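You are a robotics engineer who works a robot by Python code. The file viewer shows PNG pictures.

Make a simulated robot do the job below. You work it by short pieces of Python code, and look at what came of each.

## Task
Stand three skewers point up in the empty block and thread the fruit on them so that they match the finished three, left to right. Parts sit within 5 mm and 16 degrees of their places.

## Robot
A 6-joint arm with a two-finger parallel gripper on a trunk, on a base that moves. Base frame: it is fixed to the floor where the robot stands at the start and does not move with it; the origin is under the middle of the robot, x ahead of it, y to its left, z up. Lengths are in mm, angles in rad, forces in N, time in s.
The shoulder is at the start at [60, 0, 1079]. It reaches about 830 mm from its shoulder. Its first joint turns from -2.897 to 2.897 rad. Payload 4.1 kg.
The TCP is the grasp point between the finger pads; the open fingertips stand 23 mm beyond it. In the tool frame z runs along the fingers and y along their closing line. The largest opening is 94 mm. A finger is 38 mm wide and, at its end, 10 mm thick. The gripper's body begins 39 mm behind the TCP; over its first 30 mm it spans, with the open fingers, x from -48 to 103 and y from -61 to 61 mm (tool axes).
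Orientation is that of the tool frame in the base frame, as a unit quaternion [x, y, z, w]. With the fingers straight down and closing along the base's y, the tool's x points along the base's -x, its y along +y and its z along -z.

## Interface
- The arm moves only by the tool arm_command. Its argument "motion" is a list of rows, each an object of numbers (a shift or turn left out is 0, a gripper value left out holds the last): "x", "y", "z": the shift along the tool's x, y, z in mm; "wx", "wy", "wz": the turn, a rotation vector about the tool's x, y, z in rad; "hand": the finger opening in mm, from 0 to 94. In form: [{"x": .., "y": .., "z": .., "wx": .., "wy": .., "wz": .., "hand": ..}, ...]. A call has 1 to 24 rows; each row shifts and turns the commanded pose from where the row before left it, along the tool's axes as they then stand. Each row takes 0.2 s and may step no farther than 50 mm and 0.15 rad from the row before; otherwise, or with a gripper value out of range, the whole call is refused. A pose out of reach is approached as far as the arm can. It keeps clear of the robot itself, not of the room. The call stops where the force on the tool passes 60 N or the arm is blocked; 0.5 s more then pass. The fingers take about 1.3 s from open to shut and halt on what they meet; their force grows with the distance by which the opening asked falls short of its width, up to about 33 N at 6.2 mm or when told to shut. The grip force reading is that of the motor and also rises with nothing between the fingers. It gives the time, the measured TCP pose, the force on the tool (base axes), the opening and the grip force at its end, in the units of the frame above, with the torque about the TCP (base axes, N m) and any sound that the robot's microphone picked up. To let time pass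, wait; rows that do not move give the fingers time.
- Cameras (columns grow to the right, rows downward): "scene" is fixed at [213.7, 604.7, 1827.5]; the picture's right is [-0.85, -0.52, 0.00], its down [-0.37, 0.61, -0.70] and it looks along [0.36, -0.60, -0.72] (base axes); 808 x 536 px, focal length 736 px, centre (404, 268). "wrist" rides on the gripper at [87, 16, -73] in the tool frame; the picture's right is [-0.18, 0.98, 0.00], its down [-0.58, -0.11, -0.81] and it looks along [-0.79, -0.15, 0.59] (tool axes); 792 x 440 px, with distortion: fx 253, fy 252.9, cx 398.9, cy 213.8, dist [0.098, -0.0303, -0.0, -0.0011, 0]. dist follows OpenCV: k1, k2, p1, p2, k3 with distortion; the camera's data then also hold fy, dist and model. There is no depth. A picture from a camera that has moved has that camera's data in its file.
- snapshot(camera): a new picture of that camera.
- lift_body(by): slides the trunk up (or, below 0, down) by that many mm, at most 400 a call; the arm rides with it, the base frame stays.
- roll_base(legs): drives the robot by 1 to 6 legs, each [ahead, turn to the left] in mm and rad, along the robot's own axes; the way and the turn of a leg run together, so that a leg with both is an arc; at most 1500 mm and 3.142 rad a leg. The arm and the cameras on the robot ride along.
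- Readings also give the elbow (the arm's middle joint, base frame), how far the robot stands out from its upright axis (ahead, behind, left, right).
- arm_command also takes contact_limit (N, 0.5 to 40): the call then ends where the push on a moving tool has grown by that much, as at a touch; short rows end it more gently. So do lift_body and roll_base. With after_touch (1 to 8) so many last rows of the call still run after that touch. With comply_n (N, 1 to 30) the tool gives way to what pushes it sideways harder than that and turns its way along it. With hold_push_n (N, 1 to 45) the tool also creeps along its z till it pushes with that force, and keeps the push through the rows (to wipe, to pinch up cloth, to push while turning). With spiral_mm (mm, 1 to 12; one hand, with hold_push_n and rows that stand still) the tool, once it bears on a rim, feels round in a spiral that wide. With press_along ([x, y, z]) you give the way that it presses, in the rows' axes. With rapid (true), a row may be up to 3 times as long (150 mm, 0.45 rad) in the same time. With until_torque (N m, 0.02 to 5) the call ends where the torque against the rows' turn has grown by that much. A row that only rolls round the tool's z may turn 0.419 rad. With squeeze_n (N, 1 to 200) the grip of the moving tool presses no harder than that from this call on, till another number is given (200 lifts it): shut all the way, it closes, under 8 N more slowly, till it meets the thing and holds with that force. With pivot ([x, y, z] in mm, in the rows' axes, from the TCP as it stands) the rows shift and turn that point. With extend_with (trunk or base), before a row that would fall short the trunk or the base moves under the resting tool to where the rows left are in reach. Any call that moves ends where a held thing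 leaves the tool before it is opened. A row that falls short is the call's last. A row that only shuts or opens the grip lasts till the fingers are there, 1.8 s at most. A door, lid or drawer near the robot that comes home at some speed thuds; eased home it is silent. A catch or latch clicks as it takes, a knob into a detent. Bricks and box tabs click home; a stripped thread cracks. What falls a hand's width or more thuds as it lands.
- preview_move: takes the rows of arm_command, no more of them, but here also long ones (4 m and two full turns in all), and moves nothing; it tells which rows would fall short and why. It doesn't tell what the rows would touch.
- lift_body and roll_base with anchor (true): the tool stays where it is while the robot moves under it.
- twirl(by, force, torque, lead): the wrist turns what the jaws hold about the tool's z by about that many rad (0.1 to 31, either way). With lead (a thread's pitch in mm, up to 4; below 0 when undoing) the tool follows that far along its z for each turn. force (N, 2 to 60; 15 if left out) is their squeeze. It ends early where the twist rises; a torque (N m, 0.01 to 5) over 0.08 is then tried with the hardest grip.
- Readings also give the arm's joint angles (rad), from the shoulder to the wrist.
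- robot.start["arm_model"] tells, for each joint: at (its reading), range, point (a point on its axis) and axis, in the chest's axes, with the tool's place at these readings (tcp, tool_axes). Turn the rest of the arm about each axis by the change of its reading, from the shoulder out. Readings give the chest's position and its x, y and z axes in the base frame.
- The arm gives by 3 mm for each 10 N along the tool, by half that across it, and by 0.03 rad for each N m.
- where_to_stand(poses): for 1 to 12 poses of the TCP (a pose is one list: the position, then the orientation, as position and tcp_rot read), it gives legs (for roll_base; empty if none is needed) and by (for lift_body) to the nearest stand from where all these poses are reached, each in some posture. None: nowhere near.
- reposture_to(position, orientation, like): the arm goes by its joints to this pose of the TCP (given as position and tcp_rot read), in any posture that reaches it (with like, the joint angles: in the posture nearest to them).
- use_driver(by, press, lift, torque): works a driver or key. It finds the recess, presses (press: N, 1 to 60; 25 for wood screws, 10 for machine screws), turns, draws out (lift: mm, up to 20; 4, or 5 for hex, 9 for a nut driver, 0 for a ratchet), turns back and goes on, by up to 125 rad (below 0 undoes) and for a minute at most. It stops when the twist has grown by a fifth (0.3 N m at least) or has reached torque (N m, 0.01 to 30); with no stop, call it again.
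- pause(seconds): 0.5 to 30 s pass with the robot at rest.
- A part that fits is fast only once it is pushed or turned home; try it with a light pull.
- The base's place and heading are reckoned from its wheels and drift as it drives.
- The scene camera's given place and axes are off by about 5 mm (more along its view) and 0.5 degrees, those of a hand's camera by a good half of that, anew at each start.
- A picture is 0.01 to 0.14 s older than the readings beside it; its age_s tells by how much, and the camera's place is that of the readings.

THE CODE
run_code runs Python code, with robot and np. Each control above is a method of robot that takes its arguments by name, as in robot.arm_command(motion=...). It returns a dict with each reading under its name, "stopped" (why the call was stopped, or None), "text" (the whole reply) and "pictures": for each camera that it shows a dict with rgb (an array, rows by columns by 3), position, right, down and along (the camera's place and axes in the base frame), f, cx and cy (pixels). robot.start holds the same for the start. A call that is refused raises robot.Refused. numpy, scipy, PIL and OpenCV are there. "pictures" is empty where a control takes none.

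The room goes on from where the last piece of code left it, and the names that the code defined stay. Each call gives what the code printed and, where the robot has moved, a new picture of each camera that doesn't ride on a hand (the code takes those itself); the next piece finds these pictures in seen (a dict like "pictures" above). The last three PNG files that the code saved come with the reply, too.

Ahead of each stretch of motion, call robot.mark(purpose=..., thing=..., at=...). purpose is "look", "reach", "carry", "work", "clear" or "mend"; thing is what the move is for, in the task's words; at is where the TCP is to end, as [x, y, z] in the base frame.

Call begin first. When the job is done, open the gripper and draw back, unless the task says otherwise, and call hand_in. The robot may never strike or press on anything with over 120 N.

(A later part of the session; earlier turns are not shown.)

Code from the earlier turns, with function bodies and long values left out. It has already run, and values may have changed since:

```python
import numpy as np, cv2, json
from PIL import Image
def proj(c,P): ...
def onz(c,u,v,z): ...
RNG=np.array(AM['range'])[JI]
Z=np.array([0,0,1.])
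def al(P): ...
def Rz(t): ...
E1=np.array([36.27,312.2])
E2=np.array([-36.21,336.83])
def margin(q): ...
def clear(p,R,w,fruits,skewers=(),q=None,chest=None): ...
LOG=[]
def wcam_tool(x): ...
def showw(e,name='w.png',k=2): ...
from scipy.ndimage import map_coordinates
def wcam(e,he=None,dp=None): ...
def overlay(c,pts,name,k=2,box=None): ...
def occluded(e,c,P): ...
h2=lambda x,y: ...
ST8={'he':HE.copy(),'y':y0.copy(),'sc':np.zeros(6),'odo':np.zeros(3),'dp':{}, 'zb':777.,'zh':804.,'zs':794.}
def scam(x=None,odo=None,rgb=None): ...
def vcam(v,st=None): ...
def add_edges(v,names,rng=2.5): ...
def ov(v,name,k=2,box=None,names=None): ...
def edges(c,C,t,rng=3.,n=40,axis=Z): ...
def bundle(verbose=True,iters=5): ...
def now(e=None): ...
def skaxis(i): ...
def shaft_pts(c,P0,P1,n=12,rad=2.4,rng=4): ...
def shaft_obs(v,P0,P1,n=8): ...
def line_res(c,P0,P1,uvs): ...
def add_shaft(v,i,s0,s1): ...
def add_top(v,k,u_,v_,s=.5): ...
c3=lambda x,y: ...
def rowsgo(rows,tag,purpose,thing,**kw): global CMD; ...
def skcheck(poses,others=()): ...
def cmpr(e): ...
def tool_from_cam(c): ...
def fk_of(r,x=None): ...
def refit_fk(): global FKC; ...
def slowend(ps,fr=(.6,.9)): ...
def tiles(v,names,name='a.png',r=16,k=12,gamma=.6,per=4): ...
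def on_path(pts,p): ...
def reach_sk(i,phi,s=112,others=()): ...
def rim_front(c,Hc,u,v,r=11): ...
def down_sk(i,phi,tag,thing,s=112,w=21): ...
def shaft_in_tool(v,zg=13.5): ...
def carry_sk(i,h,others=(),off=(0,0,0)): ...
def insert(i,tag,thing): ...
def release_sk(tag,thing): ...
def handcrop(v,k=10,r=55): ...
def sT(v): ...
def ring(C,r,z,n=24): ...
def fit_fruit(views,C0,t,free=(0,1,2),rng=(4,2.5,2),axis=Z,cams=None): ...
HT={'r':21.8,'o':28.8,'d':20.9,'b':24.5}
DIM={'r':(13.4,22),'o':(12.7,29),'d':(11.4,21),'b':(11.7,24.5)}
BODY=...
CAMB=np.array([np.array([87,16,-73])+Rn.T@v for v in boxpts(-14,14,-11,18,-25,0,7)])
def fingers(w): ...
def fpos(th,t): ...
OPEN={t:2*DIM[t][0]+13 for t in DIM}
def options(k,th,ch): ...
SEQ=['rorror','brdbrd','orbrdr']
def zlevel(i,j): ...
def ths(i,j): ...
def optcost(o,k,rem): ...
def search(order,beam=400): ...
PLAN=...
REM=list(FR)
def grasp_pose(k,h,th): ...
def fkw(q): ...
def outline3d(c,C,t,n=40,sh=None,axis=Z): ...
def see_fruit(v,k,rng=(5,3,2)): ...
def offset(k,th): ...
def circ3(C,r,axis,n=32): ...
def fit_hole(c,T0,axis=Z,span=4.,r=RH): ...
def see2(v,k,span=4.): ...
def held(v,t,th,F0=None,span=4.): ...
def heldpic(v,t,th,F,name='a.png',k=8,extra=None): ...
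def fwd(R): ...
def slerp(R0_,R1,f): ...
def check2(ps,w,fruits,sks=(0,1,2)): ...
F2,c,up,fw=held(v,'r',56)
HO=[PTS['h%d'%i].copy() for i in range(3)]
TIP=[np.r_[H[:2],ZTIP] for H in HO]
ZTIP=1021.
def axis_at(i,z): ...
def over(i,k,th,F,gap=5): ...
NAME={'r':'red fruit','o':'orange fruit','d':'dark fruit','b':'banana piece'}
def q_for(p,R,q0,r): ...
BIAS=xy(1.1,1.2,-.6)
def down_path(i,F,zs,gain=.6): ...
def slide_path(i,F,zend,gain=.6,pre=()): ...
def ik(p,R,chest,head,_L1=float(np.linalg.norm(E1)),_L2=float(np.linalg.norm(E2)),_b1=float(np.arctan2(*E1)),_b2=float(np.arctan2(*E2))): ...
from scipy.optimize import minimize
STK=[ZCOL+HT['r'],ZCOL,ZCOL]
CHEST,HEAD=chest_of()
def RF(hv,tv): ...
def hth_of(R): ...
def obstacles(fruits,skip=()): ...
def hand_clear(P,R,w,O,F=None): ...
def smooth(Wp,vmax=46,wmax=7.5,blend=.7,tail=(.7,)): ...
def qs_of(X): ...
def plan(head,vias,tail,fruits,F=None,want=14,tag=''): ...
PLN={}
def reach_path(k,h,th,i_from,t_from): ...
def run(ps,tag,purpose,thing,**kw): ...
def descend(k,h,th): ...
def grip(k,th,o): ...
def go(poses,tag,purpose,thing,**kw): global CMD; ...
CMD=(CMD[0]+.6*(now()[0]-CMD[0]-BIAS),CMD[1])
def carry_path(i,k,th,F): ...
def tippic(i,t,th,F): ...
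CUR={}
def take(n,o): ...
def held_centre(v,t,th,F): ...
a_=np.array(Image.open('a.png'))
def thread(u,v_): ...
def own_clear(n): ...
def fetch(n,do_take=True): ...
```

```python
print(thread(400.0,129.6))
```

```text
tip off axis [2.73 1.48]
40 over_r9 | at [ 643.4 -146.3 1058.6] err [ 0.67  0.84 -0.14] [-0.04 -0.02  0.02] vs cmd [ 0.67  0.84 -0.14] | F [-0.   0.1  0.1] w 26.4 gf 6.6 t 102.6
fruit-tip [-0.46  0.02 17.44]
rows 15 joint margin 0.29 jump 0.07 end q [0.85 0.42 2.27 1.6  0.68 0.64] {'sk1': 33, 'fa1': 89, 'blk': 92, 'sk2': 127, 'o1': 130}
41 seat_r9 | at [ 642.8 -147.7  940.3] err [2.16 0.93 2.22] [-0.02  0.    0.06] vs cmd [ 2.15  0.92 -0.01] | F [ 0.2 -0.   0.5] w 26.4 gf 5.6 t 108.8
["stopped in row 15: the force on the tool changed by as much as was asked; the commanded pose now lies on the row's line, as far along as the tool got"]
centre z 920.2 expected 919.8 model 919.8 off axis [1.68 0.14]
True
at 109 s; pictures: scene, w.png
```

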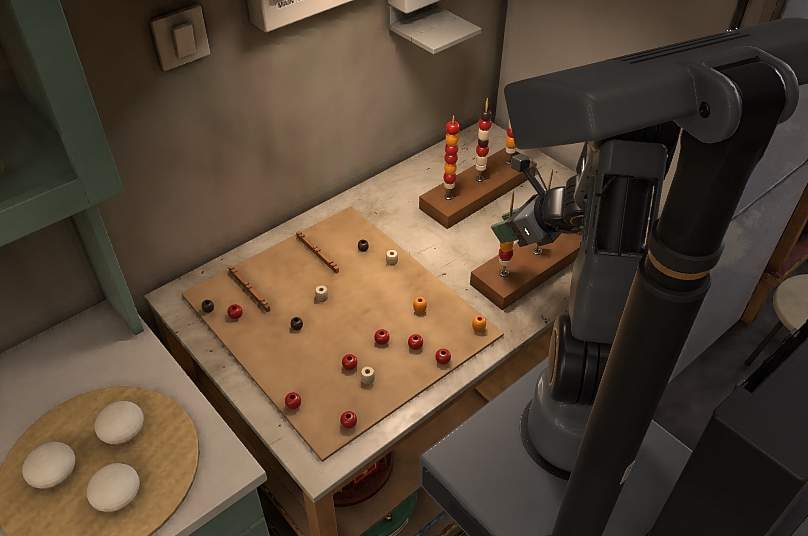

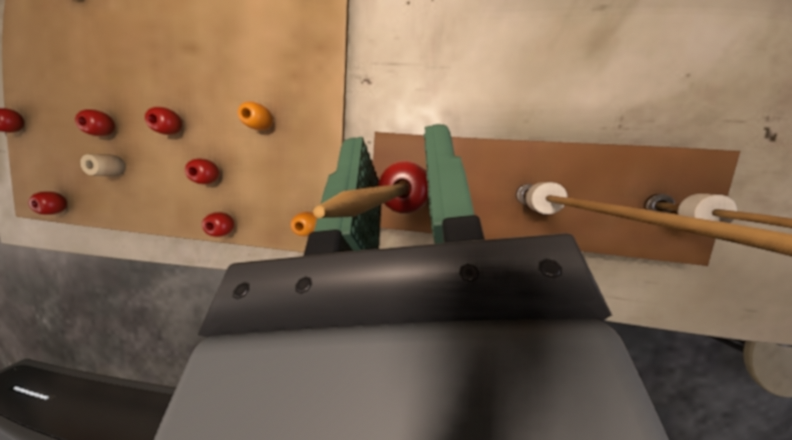

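```python
fetch(3)
```

```text
reach r3 rows 16 joint margin 0.19 j5 min 0.59 step 0.17 {'sk0': 6, 'r3': 28, 'sk1': 41}
42 pre_r3 | at [673.2 321.5 862. ] err [ 1.27  0.5  -2.05] [ 0.06 -0.07 -0.19] vs cmd [ 1.27  0.5  -2.05] | F [-0.8 -0.6 -0.1] w 39.2 gf 0.0 t 113.0
seen [-1.33 -1.38  0.  ] outline-hole [-0.3  0.3  0. ] 33 (0.09, -0.09) 0.6
rows 5 joint margin 0.34 jump 0.05 end q [-0.41  0.8   2.19  2.49  0.68  0.13] {'r4': 23, 'b1': 39, 'r5': 41, 'r6': 105, 'r7': 121}
43 at_r3 | at [672.  321.5 819.1] err [ 1.5   1.66 -0.6 ] [ 0.04 -0.07 -0.27] vs cmd [ 1.5   1.66 -0.6 ] | F [-0.1 -1.3  0.3] w 39.2 gf 0.0 t 114.4
fruit off (ahead, side, up) [-0.89 -0.03 -0.62] outline-hole [ 0.08 -0.2   0.08] 30 (0.18, -0.71) 0.72
44 grip_r3 stopped: None | at [671.8 321.8 819.9] vs cmd [1.08 1.76 0.23] | F [-0.1 -0.1  0. ] w 26.6 gf 7.1 t 116.6
['mean force: [0.06, -0.35, 0.19]']
held: hole off (ahead, side) [-0.79  0.14] 0.68
carry r3 rows 15 joint margin 0.20 j5 min 0.61 step 0.23 {'sk0': 15, 'r4': 36, 'b1': 51, 'r5': 56}
45 near_0_3 | at [ 614.6 -154.1 1072.8] err [3.52 1.01 2.81] [ 0.02  0.13 -0.1 ] vs cmd [3.52 1.01 2.81] | F [ 0.8 -0.3 -0.4] w 26.6 gf 7.1 t 120.0
held: hole off (ahead, side) [0.44 0.07] 0.65
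axis at [404.  141.3] crop origin 381 125
at 120 s; pictures: scene, a.png, w.png
```

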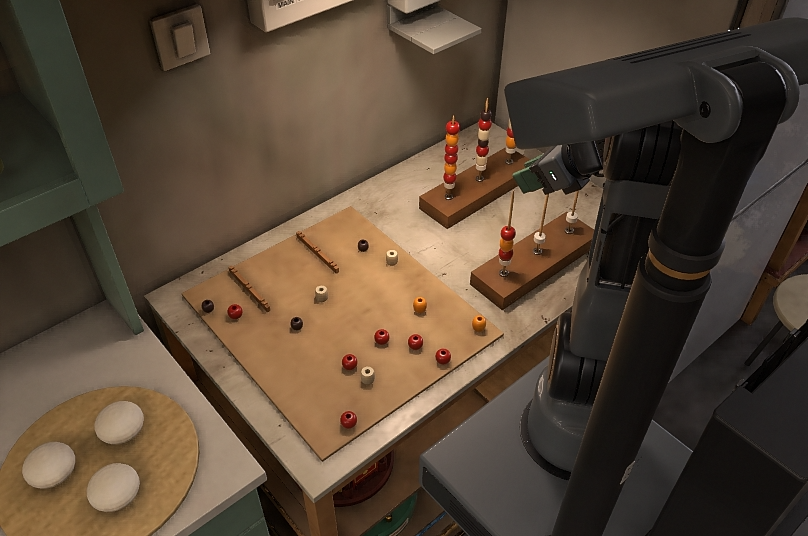

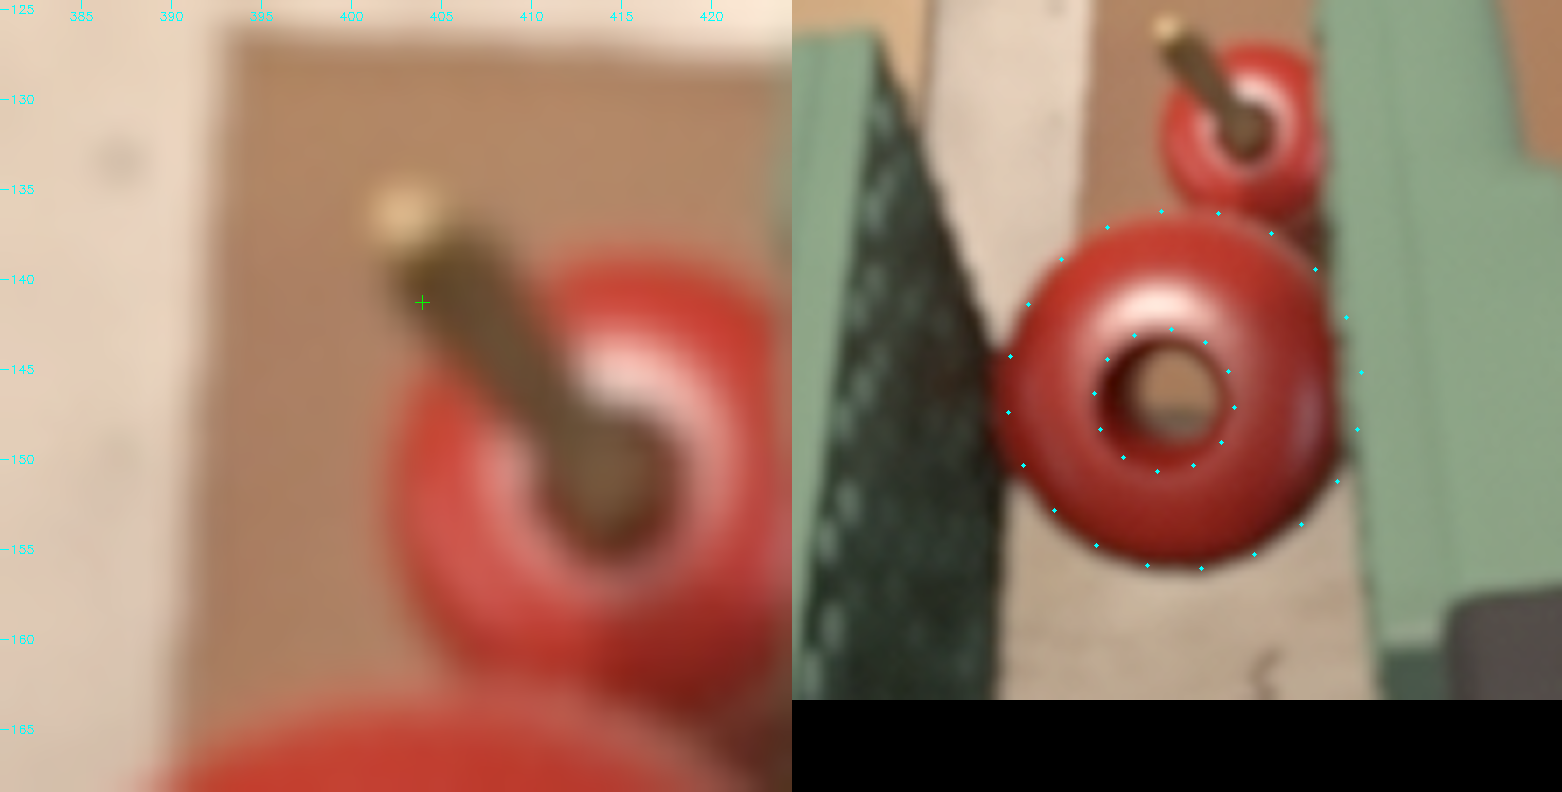

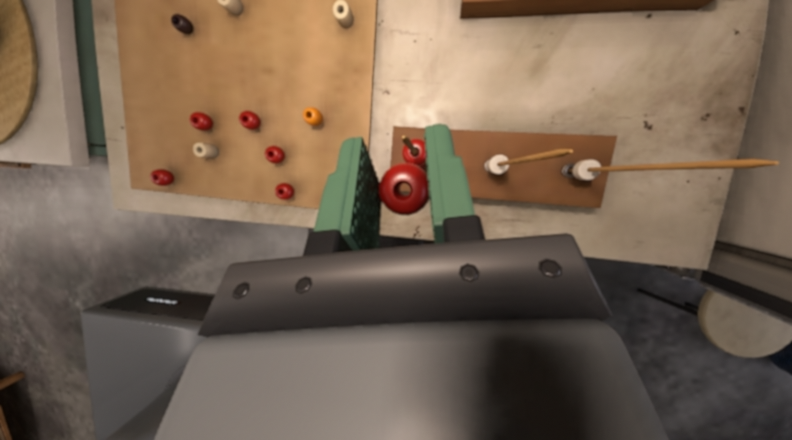

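```python
if thread(403.2,136.5): fetch(4)
```

```text
tip off axis [2.83 0.71]
46 over_r3 | at [ 645.2 -146.6 1059.1] err [2.21 1.34 1.4 ] [ 0.    0.04 -0.01] vs cmd [2.21 1.34 1.4 ] | F [-0.3  0.4 -0.7] w 26.6 gf 6.9 t 121.2
fruit-tip [ 0.26  0.2  17.67]
rows 14 joint margin 0.29 jump 0.06 end q [0.85 0.36 2.27 1.52 0.68 0.74] {'sk1': 33, 'fa1': 97, 'blk': 114, 'sk2': 127, 'o1': 146}
47 seat_r3 | at [ 642.6 -146.8  964.3] err [1.56 1.82 4.83] [ 0.02  0.07 -0.03] vs cmd [ 1.54  1.82 -0.01] | F [-0.2  0.3  0.6] w 26.6 gf 6.7 t 126.0
["stopped in row 12: the force on the tool changed by as much as was asked; the commanded pose now lies on the row's line, as far along as the tool got"]
centre z 943.9 expected 941.6 model 941.6 off axis [0.44 0.7 ]
reach o1 rows 11 joint margin 0.25 j5 min 0.69 step 0.14 {'sk0': 5, 'o1': 23, 'sk1': 40, 'block': 57}
48 pre_o1 | at [594.3 -29.2 863.9] err [ 1.81  2.46 -1.68] [0.   0.19 0.16] vs cmd [ 1.81  2.46 -1.68] | F [ 0.5 -1.   0.2] w 39.0 gf 0.0 t 129.1
seen [-1.23 -1.3   0.  ] outline-hole [-0.7  0.   0. ] 38 (0.19, -0.69) 0.47
rows 5 joint margin 0.28 jump 0.05 end q [0.68 0.71 2.25 1.13 0.67 0.28] {'blk': 22, 'sk0': 28, 'fa0': 35, 'r8': 51, 'o2': 67}
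49 at_o1 | at [591.7 -32.2 820.3] err [ 0.77  1.31 -0.72] [0.03 0.21 0.13] vs cmd [ 0.77  1.31 -0.72] | F [ 0.4  0.1 -0.3] w 39.0 gf 0.1 t 130.3
fruit off (ahead, side, up) [ 1.2   1.11 -0.33] outline-hole [-0.25 -0.41 -0.17] 29 (0.32, -0.97) 0.53
50 grip_o1 stopped: None | at [592.4 -32.8 820.6] vs cmd [ 0.41  1.29 -0.45] | F [-0.  -0.6 -0.2] w 24.0 gf 7.0 t 132.7
held: hole off (ahead, side) [1.36 0.6 ] 0.37
carry o1 rows 10 joint margin 0.24 j5 min 0.68 step 0.19 {'sk0': 16, 'block': 32, 'r8': 58, 'sk1': 66}
51 near_0_4 | at [ 611.7 -156.6 1072.2] err [-1.43  0.97  0.93] [0.07 0.1  0.16] vs cmd [-1.43  0.97  0.93] | F [0.2 0.3 0.3] w 24.0 gf 6.8 t 135.2
held: hole off (ahead, side) [ 0.28 -0.41] 0.49
axis at [402.9 116.8] crop origin 380 100
at 135 s; pictures: scene, a.png, w.png
```

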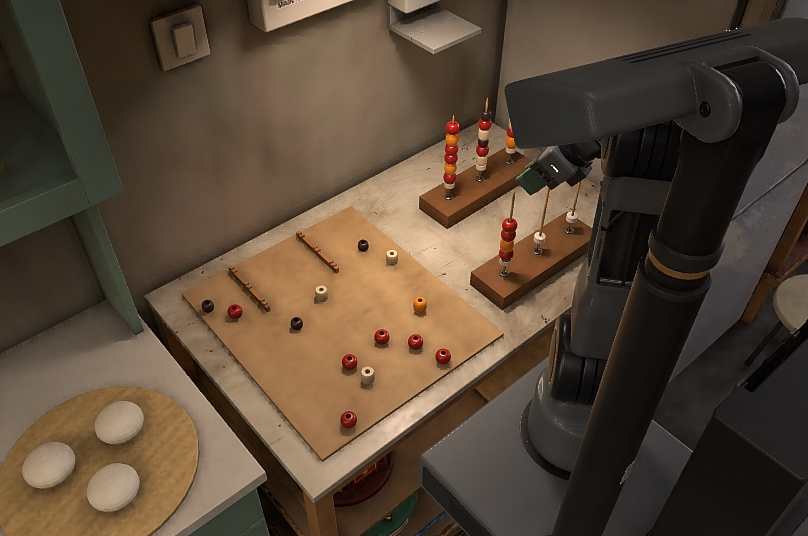

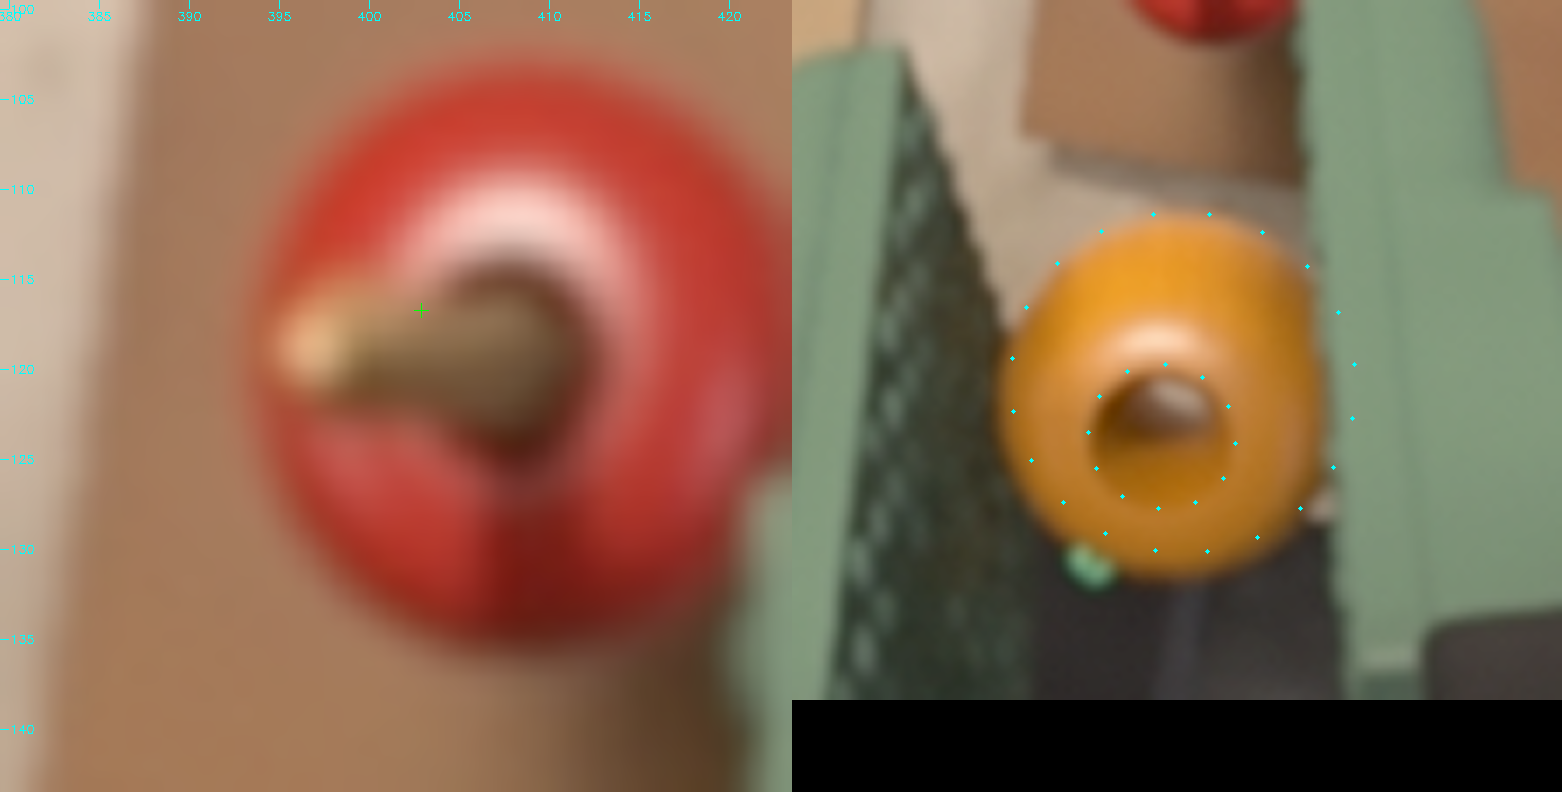

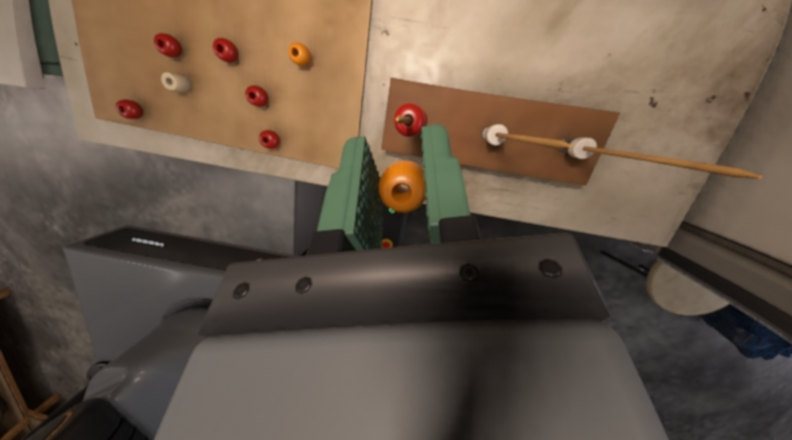

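```python
a=np.radians(35); CUR['F']=CUR['F']-.4*np.array([np.cos(a),0,np.sin(a)])
print(thread(396.7,118.8))
i,j,k,h,th=PLAN[5]
for h,th in ((32,35),(36,35),(40,35),(28,28),(32,28),(24,20),(30,20)):
    pg,Rg=grasp_pose('r5',h,th); q=ik(pg,Rg,CHEST,HEAD)[0]; cl=clear(pg,Rg,OPEN['r'],[x for x in REM if x!='r5']); print(h,th,q.round(2),round(margin(q),2),{n:round(x,1) for n,x in sorted(cl.items(),key=lambda t:t[1])[:2]})
```

```text
tip off axis [-1.68  3.45]
52 over_o1 | at [ 641.4 -144.  1061.2] err [-0.7   0.84  1.52] [0.09 0.15 0.24] vs cmd [-0.7   0.84  1.52] | F [ 0.7  0.7 -0.8] w 24.0 gf 6.6 t 136.3
fruit-tip [-0.91 -0.27 21.97]
rows 12 joint margin 0.39 jump 0.06 end q [0.8  0.29 2.18 1.02 0.64 1.2 ] {'sk1': 31, 'fa1': 103, 'sk2': 122, 'blk': 137, 'fa2': 156}
53 seat_o1 | at [ 645.9 -145.6  985.6] err [2.54 1.76 3.07] [0.02 0.11 0.2 ] vs cmd [ 2.6   1.63 -0.02] | F [-0.4 -0.6 -1. ] w 23.5 gf 5.1 t 140.6
["stopped in row 12: the force on the tool changed by as much as was asked; the commanded pose now lies on the row's line, as far along as the tool got"]
centre z 967.4 expected 966.9 model 966.9 off axis [1.9  1.53]
True
32 35 [-0.23  0.71  2.31  2.74  0.49  0.09] 0.12 {'b1': np.float64(10.1), 'r6': np.float64(27.9)}
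36 35 [-0.2   0.71  2.3   2.62  0.49  0.11] 0.24 {'b1': np.float64(8.7), 'r6': np.float64(26.9)}
40 35 [-0.18  0.71  2.29  2.51  0.49  0.15] 0.28 {'b1': np.float64(7.3), 'r6': np.float64(26.1)}
28 28 [-0.26  0.69  2.26  2.78  0.3   0.15] 0.08 {'b1': np.float64(14.1), 'r6': np.float64(29.4)}
32 28 [-0.25  0.69  2.25  2.65  0.3   0.2 ] 0.22 {'b1': np.float64(12.7), 'r6': np.float64(29.2)}
24 20 [-0.29  0.69  2.18  2.62  0.09  0.4 ] 0.24 {'b1': np.float64(18.5), 'r6': np.float64(30.3)}
30 20 [-0.27  0.69  2.18  2.24  0.11  0.67] 0.38 {'b1': np.float64(16.3), 'r6': np.float64(30.4)}
at 141 s; pictures: scene, w.png
```

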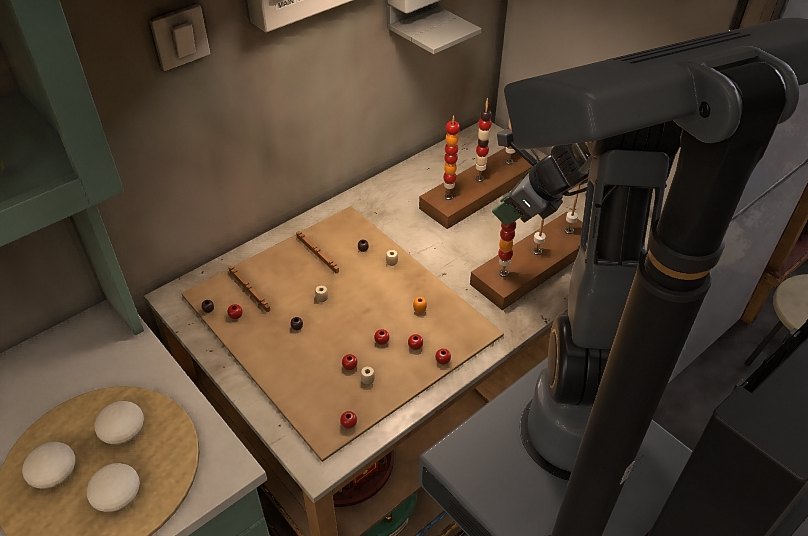

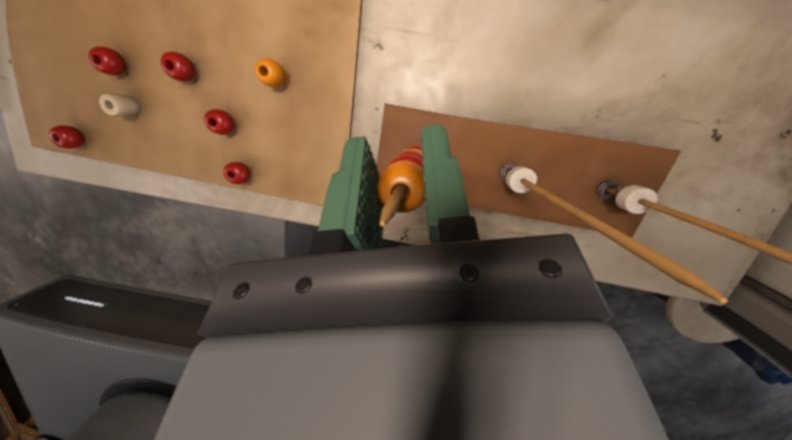

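```python
PLAN[5]=(0,5,'r5',36,35)
fetch(5)
```

```text
reach r5 rows 13 joint margin 0.19 j5 min 0.38 step 0.43 {'sk0': 4, 'r5': 28, 'b1': 35, 'sk1': 39}
54 pre_r5 | at [680.1 203.8 865.8] err [2.24 1.63 1.78] [-0.21 -0.2   0.09] vs cmd [2.24 1.63 1.78] | F [0.2 0.4 0.8] w 40.8 gf 0.1 t 144.3
seen [-1.14 -1.08  0.  ] outline-hole [-0.3  0.2  0. ] 33 (0.11, 0.01) 0.47
rows 5 joint margin 0.22 jump 0.06 end q [-0.2   0.71  2.31  2.62  0.5   0.11] {'b1': 5, 'r6': 26, 'r7': 53, 'r4': 61, 'r8': 78}
55 at_r5 | at [678.3 201.9 817.6] err [ 2.04  0.96 -0.42] [-0.22 -0.22  0.1 ] vs cmd [ 2.04  0.96 -0.42] | F [ 0.3 -0.   0.9] w 40.8 gf 0.0 t 145.8
fruit off (ahead, side, up) [-0.18 -1.27  0.82] outline-hole [-0.02 -0.14 -0.01] 27 (0.31, -0.66) 0.49
56 grip_r5 stopped: None | at [677.5 202.1 817.5] vs cmd [ 1.46  0.37 -0.57] | F [ 0.2 -0.5  1. ] w 25.6 gf 6.8 t 148.1
held: hole off (ahead, side) [0.19 0.25] 0.42
carry r5 rows 13 joint margin 0.19 j5 min 0.40 step 0.42 {'b1': 14, 'sk0': 16, 'r6': 39, 'sk1': 64}
57 near_0_5 | at [ 616.8 -154.8 1066.6] err [ 2.16  2.64 -1.87] [ 0.12 -0.1   0.04] vs cmd [ 2.16  2.64 -1.87] | F [ 0.1 -0.3 -0.6] w 25.6 gf 6.6 t 151.2
held: hole off (ahead, side) [0.98 0.09] 0.52
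axis at [403.5 127.1] crop origin 381 111
at 151 s; pictures: scene, a.png, w.png
```

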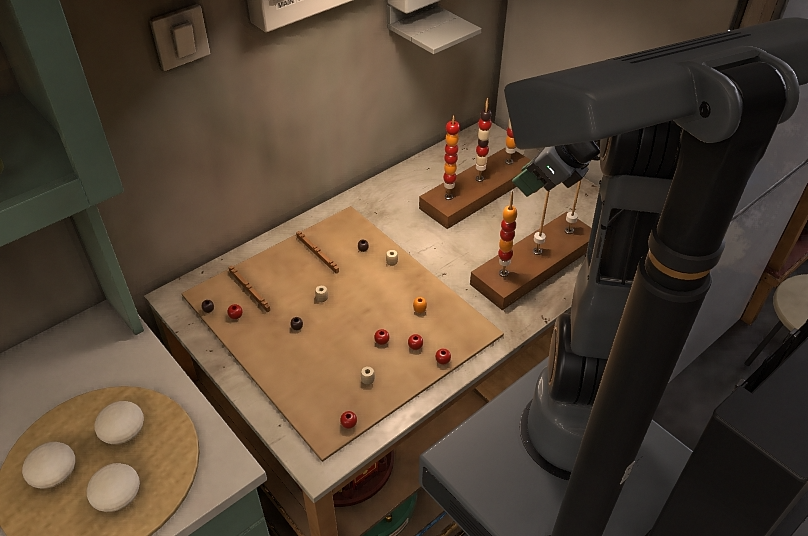

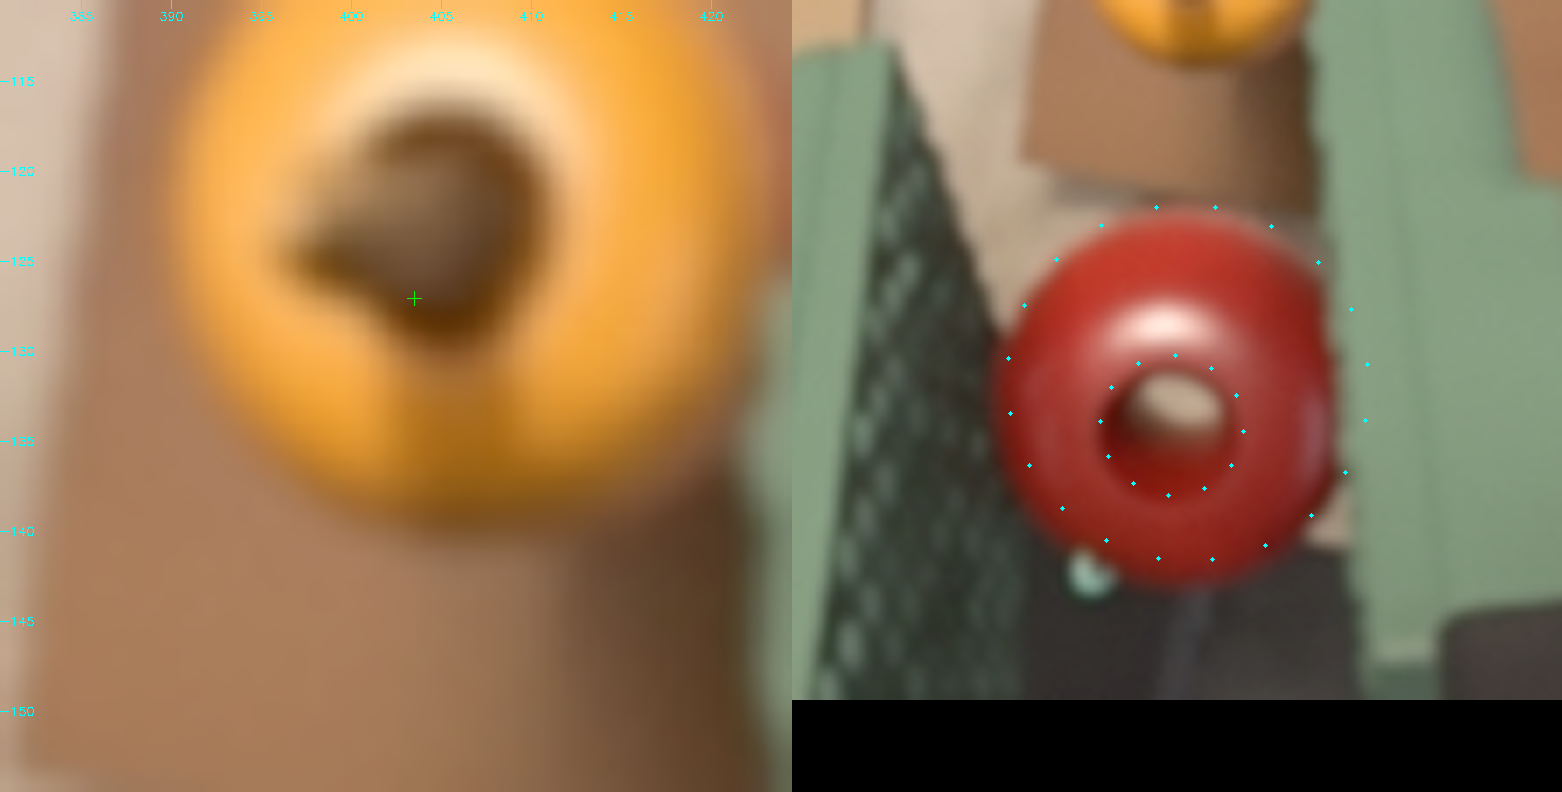

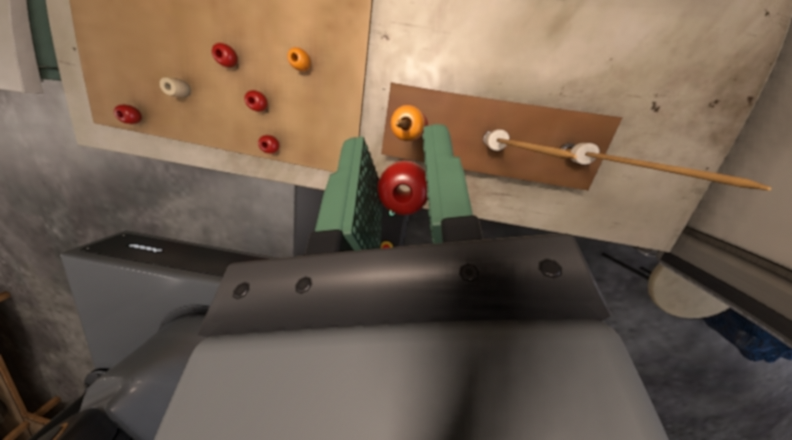

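```python
a=np.radians(35); CUR['F']=CUR['F']-.9*np.array([np.cos(a),0,np.sin(a)])
print(thread(397.5,122.8))
```

```text
tip off axis [1.67 3.8 ]
58 over_r5 | at [ 647.5 -145.1 1058.2] err [ 2.28 -0.57  0.24] [ 0.07 -0.16  0.08] vs cmd [ 2.28 -0.57  0.24] | F [ 0.2 -0.3  0. ] w 25.6 gf 7.0 t 152.2
fruit-tip [ 0.82 -2.3  18.2 ]
rows 10 joint margin 0.40 jump 0.06 end q [0.79 0.22 2.17 0.95 0.68 1.3 ] {'sk1': 38, 'fa1': 124, 'sk2': 126, 'blk': 163, 'fa2': 173}
59 seat_r5 | at [ 644.4 -144.  1011.6] err [0.01 0.76 2.42] [ 0.12 -0.07  0.07] vs cmd [-0.05  0.61 -0.03] | F [0.  0.2 0.1] w 25.3 gf 6.1 t 155.4
["stopped in row 10: the force on the tool changed by as much as was asked; the commanded pose now lies on the row's line, as far along as the tool got"]
centre z 992.6 expected 992.2 model 992.2 off axis [-0.71  2.63]
True
at 155 s; pictures: scene, w.png
```

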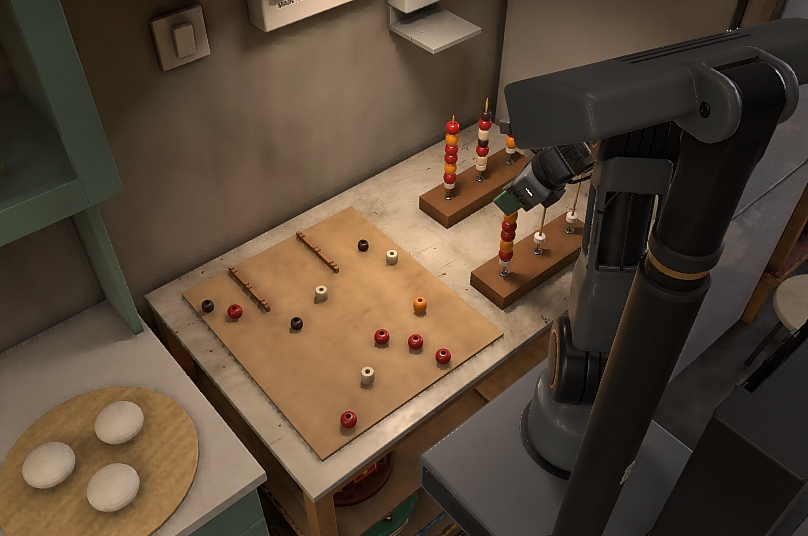

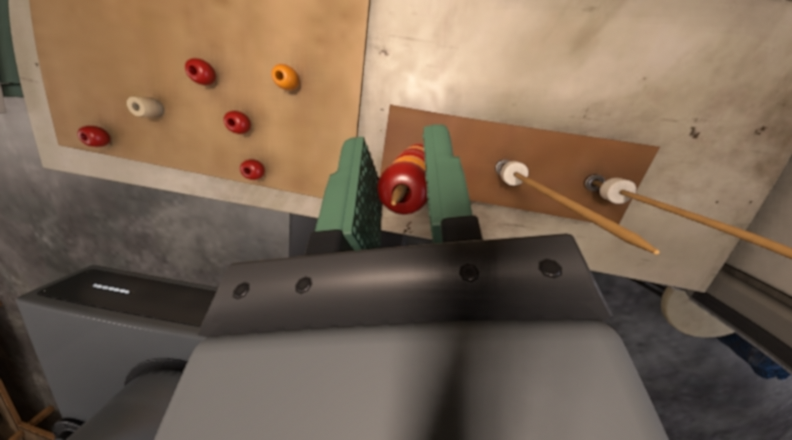

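```python
def plan(head,vias,tail,fruits,F=None,want=14,tag=''):
    O,N=obstacles(fruits); vias=np.array(vias,float); sc_=np.array([20,20,20,8.])
    def build(x): V=vias.copy(); V[:,:4]+=x.reshape(-1,4)*sc_; return np.vstack([head,V,tail])
    def ev(x):
        X,D,T=smooth(build(x)); q=qs_of(D); m=np.minimum(q-RNG[:,0],RNG[:,1]-q).min(1); cl=hand_clear(D[:,:3],RF(D[:,3],D[:,4]),D[:,5],O,F)
        return X,D,T,q,m,cl
    def cost(x):
        X,D,T,q,m,cl=ev(x); c=cl.min(1); acc=np.diff(D[:,:3],2,axis=0); dq=np.diff(q,axis=0)
        return T+(np.maximum(0,want-c)**2).sum()*.02+(np.maximum(0,.2-m)**2).sum()*150+(np.maximum(0,.42-q[:,4])**2).sum()*100+(np.maximum(0,.65-q[:,2])**2).sum()*100+(np.maximum(0,872-D[:,2])**2).sum()*.0004+np.abs(dq).sum()*.3+(dq**2).sum()*5+(acc**2).sum()*.002+.02*x@x
    x=minimize(cost,np.zeros(vias.shape[0]*4),method='L-BFGS-B',options={'maxiter':40,'eps':1e-3}).x
    X,D,T,q,m,cl=ev(x); worst={}
    for j in np.argsort(cl[3:].min(0))[:60]: worst.setdefault(N[j],round(float(cl[3:,j].min())))
    qx=qs_of(X); print(tag,'rows',len(X),'joint margin %.2f'%m.min(),'j5 min %.2f'%q[:,4].min(),'step %.2f'%np.abs(np.diff(qx,axis=0)).max(),dict(list(worst.items())[:4]))
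    PLN.update(X=X,cl=cl,m=m,D=D,N=N)
    return [(x_[:3],RF(x_[3],x_[4])[0],x_[5]) for x_ in X]
def take(n,o):
    i,j,k,h,th=PLAN[n]; F=grip(k,th,o); REM.remove(k); ps=carry_path(i,k,th,F); assert PLN['m'].min()>.08 and PLN['cl'][3:].min()>6
    e=run(ps,'near_%d_%d'%(i,j),'carry',NAME[k[0]])
    F2,*_=held(len(LOG)-1,k[0],th,F,2.5); CUR.update(n=n,F=(F+F2)/2,seated=False); tippic(i,k[0],th,CUR['F']); showw(e,k=1)
fetch(6,False); heldpic(len(LOG)-1,'b',56,held(len(LOG)-1,'b',56)[0])
```

```text
reach b3 rows 12 joint margin 0.37 j5 min 0.49 step 0.27 {'sk0': 13, 'b3': 23, 'sk1': 50, 'd3': 68}
60 pre_b3 | at [825.9 -20.9 864.6] err [1.66 2.49 1.44] [ 0.04 -0.02 -0.13] vs cmd [1.66 2.49 1.44] | F [ 0.6  0.5 -0.3] w 36.9 gf 0.0 t 158.9
seen [-0.99 -0.62  0.  ] outline-hole [ 0.1 -0.1  0. ] 40 (0.2, -1.7) 0.57
rows 5 joint margin 0.41 jump 0.05 end q [0.34 0.96 1.88 2.45 0.73 0.23] {'sk0': 27, 'fa0': 32, 'o2': 36, 'd3': 41, 'blk': 49}
61 at_b3 | at [822.5 -23.5 817.4] err [-0.46  0.96  0.15] [ 0.04 -0.04 -0.04] vs cmd [-0.46  0.96  0.15] | F [ 0.7 -1.2  0.6] w 36.9 gf 0.1 t 160.1
fruit off (ahead, side, up) [ 1.44 -0.75  0.1 ] outline-hole [ 0.08 -0.17  0.12] 23 (0.08, -2.06) 0.65
held: hole off (ahead, side) [ 1.43 -0.81] 0.64
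at 160 s; pictures: scene, a.png
```

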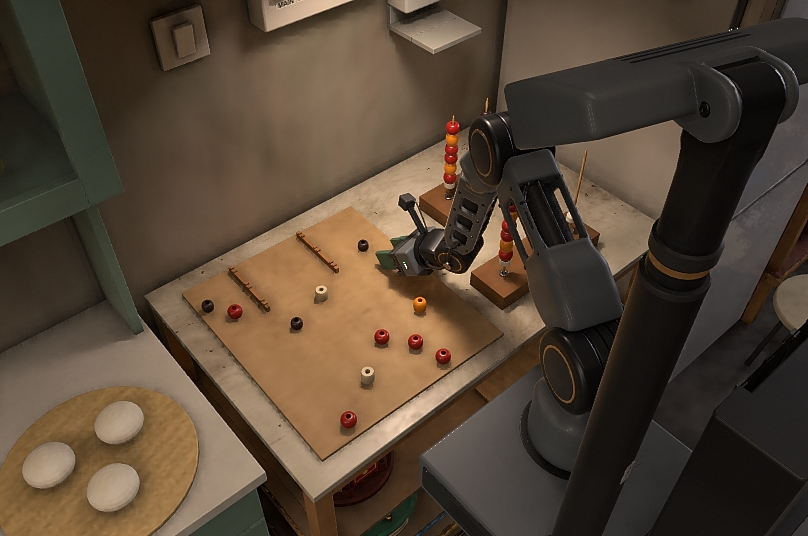

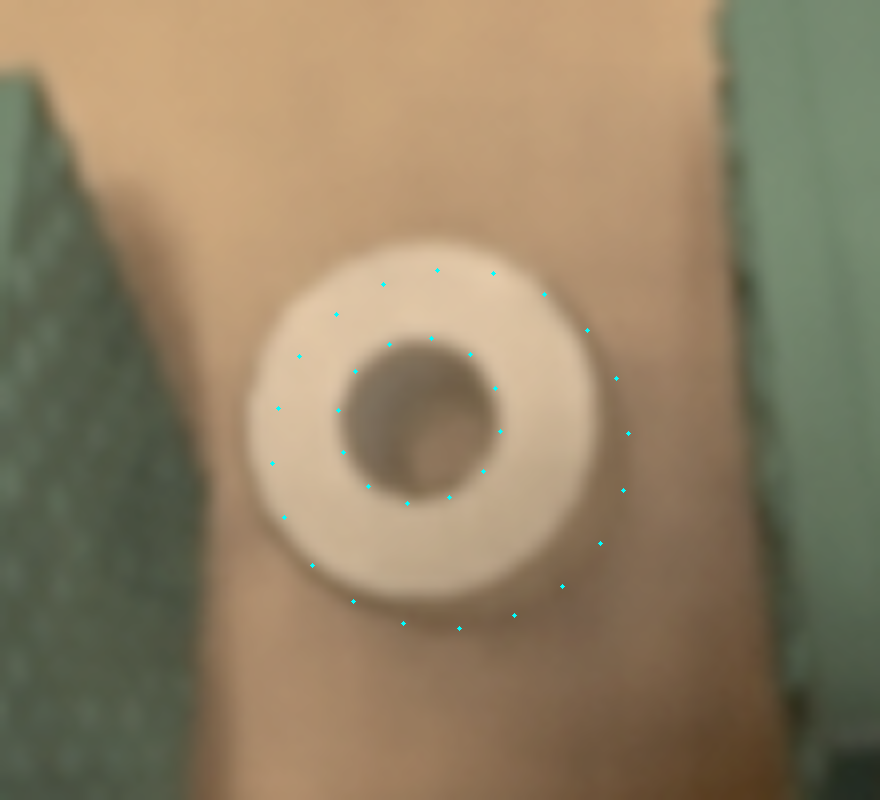

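```python
_hc=hand_clear
def hand_clear(P,R,w,O,F=None):
    c=_hc(P,R,w,O,F); wr=P-177*R[:,:,2]; sh=CHEST+Rz(HEAD)@[60,0,0]; d=wr-sh; r=np.hypot(d[:,0],d[:,1]); l1,l2=np.linalg.norm(E1),np.linalg.norm(E2)
    g=np.arccos(np.clip(((d**2).sum(1)-l1*l1-l2*l2)/(2*l1*l2),-1,1)); t1=np.arctan2(r,d[:,2])-np.arctan2(l2*np.sin(g),l1+l2*np.cos(g))
    el=sh+np.c_[d[:,:2]/r[:,None]*(l1*np.sin(t1))[:,None],l1*np.cos(t1)]; u=(el-wr)/l2
    X=O[None,:,:3]-wr[:,None]; t=np.clip((X*u[:,None]).sum(2),0,l2)
    return np.minimum(c,np.linalg.norm(X-t[...,None]*u[:,None],axis=2)-56-O[None,:,3])
take(6,CUR['o'])
```

```text
62 grip_b3 stopped: None | at [821.8 -23.4 816.8] vs cmd [-0.44  0.65 -0.81] | F [ 0.  -0.4  0.3] w 23.5 gf 4.9 t 162.1
held: hole off (ahead, side) [ 2.2 -0.3] 0.62
carry b3 rows 13 joint margin 0.29 j5 min 0.60 step 0.19 {'sk0': 15, 'sk1': 16, 'd3': 68, 'o2': 70}
63 near_1_0 | at [ 603.2 -246.8 1068.1] err [-0.95  1.72 -0.67] [ 0.02 -0.26  0.14] vs cmd [-0.95  1.72 -0.67] | F [-0.1  0.2 -0.4] w 23.4 gf 5.9 t 165.2
held: hole off (ahead, side) [0.03 0.1 ] 0.65
axis at [405.7 139.2] crop origin 383 123
at 165 s; pictures: scene, a.png, w.png
```

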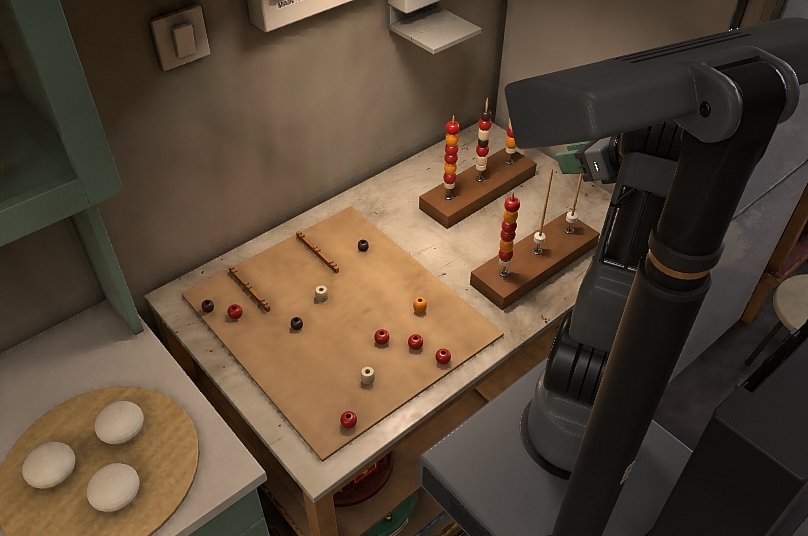

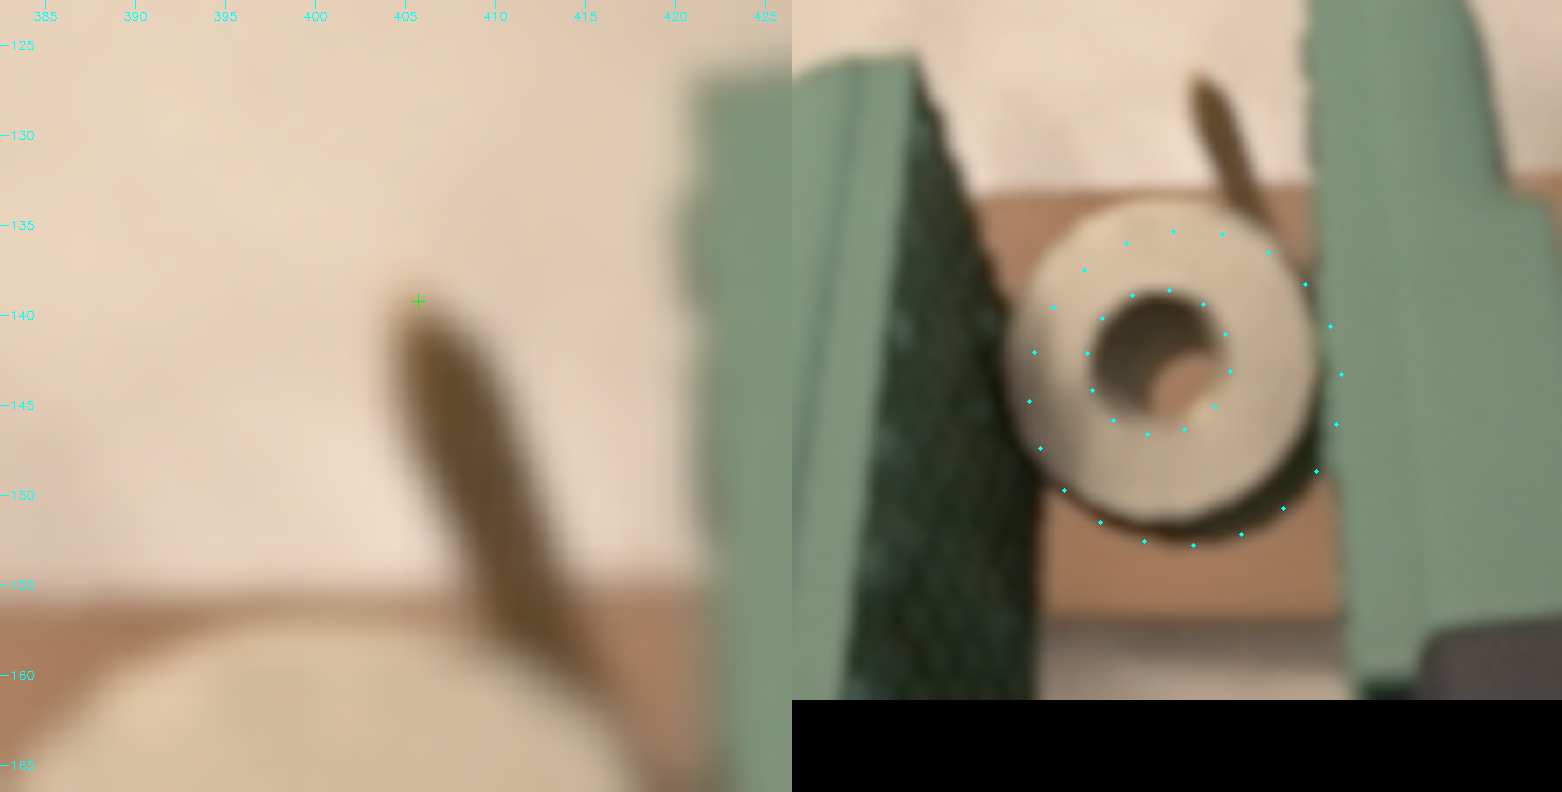

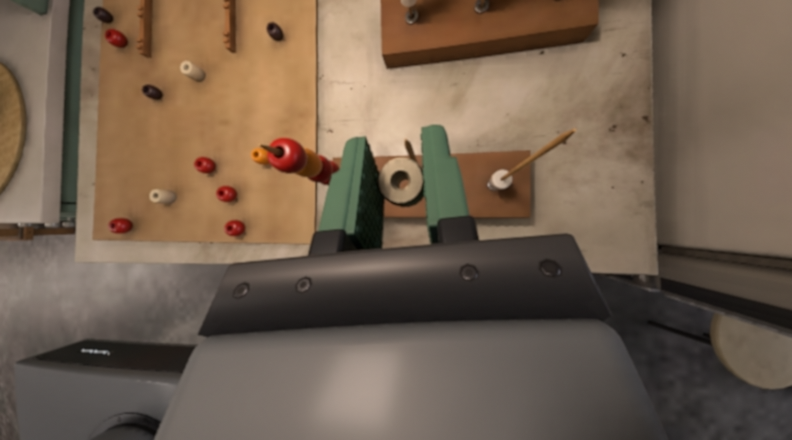

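```python
def stack_report(i,v,upto=6,views=None):
    cams=[vcam(x) for x in (views or [v])]+[scam(rgb=LOG[v]['scene']['rgb'])]
    for j,t in enumerate(SEQ[i][:upto]):
        if t=='b': continue
        C,n,m=fit_fruit(None,np.r_[HO[i][:2],zlevel(i,j)],t,cams=cams,rng=(5,3,2)); print(i,j,t,'off (a,l,z)',al(C-np.r_[HO[i][:2],zlevel(i,j)]).round(1),n,round(m,2))
stack_report(0,63)
print(thread(405.0,138.7))
```

```text
0 0 r off (a,l,z) [-5.8 10.6 10.8] 27 0.18
0 1 o off (a,l,z) [-6.3 13.5 11.5] 30 0.2
0 2 r off (a,l,z) [1.8 3.  0.2] 43 0.28
0 3 r off (a,l,z) [ 0.7  3.  -8.7] 43 0.91
0 4 o off (a,l,z) [ 1.   3.4 -3.8] 58 0.45
0 5 r off (a,l,z) [ 0.1  4.1 -0.4] 74 0.29
tip off axis [0.36 0.47]
64 over_b3 | at [ 637.1 -245.1 1056.8] err [ 1.16 -0.06 -0.97] [ 0.04 -0.24  0.15] vs cmd [ 1.16 -0.06 -0.97] | F [-0.8 -0.2 -0.2] w 23.4 gf 4.7 t 166.4
fruit-tip [ 0.8  -1.44 17.91]
rows 18 joint margin 0.49 jump 0.05 end q [1.05 0.73 2.04 1.72 0.87 0.45] {'sk2': 37, 'blk': 42, 'sk0': 48, 'fa2': 109, 'fa0': 128}
65 seat_b3 | at [ 634.3 -244.4  888.1] err [-0.54  0.24  1.05] [ 0.   -0.23  0.04] vs cmd [-0.55  0.24  0.  ] | F [-0.3  0.1  0.3] w 23.4 gf 4.7 t 174.6
["stopped in row 18: the force on the tool changed by as much as was asked; the commanded pose now lies on the row's line, as far along as the tool got"]
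centre z 870.2 expected 870.5 model 870.5 off axis [-1.63 -0.33]
True
at 175 s; pictures: scene, w.png
```

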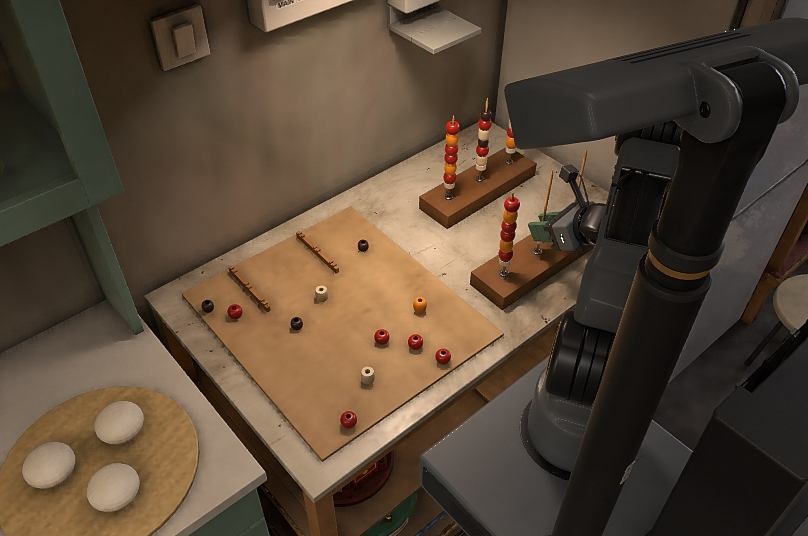

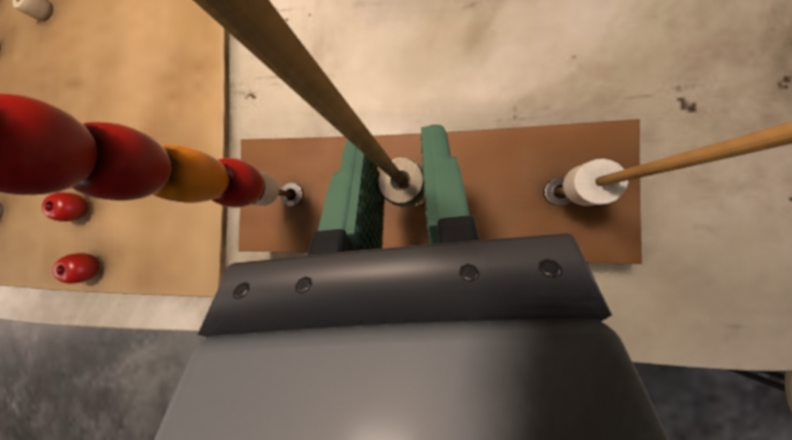

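```python
fetch(7)
```

```text
reach r8 rows 14 joint margin 0.27 j5 min 0.88 step 0.14 {'sk1': 14, 'sk0': 24, 'r8': 28, 'r7': 36}
66 pre_r8 | at [580.5  63.  862.7] err [ 0.97  1.36 -0.43] [-0.26 -0.13 -0.19] vs cmd [ 0.97  1.36 -0.43] | F [ 1.  -0.2 -1. ] w 38.2 gf 0.0 t 179.1
seen [-0.6  -1.14  0.  ] outline-hole [-0.2  0.1  0. ] 34 (0.09, -0.21) 0.48
rows 5 joint margin 0.31 jump 0.05 end q [0.55 0.87 2.21 1.1  1.   0.06] {'r7': 14, 'sk0': 29, 'fa0': 36, 'blk': 48, 'o2': 64}
67 at_r8 | at [580.1  61.8 819.6] err [1.12 1.37 1.48] [-0.17 -0.09 -0.21] vs cmd [1.12 1.37 1.48] | F [-0.6 -0.4 -1.2] w 39.8 gf 0.0 t 180.5
fruit off (ahead, side, up) [-0.04 -0.32 -1.99] outline-hole [ 0.26 -0.35  0.38] 39 (0.29, -0.35) 0.67
68 grip_r8 stopped: None | at [580.   61.6 819.5] vs cmd [0.99 1.16 0.59] | F [-0.1 -0.3  0.2] w 26.3 gf 6.5 t 182.0
['mean force: [-0.06, 0.19, -0.11]']
held: hole off (ahead, side) [-0.43  0.33] 0.55
carry r8 rows 14 joint margin 0.25 j5 min 0.94 step 0.14 {'sk0': 16, 'sk1': 21, 'r7': 51, 'sk2': 71}
69 near_1_1 | at [ 606.1 -248.1 1069.7] err [-0.34 -0.47 -0.74] [ 0.26  0.07 -0.23] vs cmd [-0.34 -0.47 -0.74] | F [0.2 0.4 0.4] w 26.3 gf 6.8 t 185.2
held: hole off (ahead, side) [ 0.24 -0.27] 0.56
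axis at [403.9 144.3] crop origin 381 128
at 185 s; pictures: scene, a.png, w.png
```

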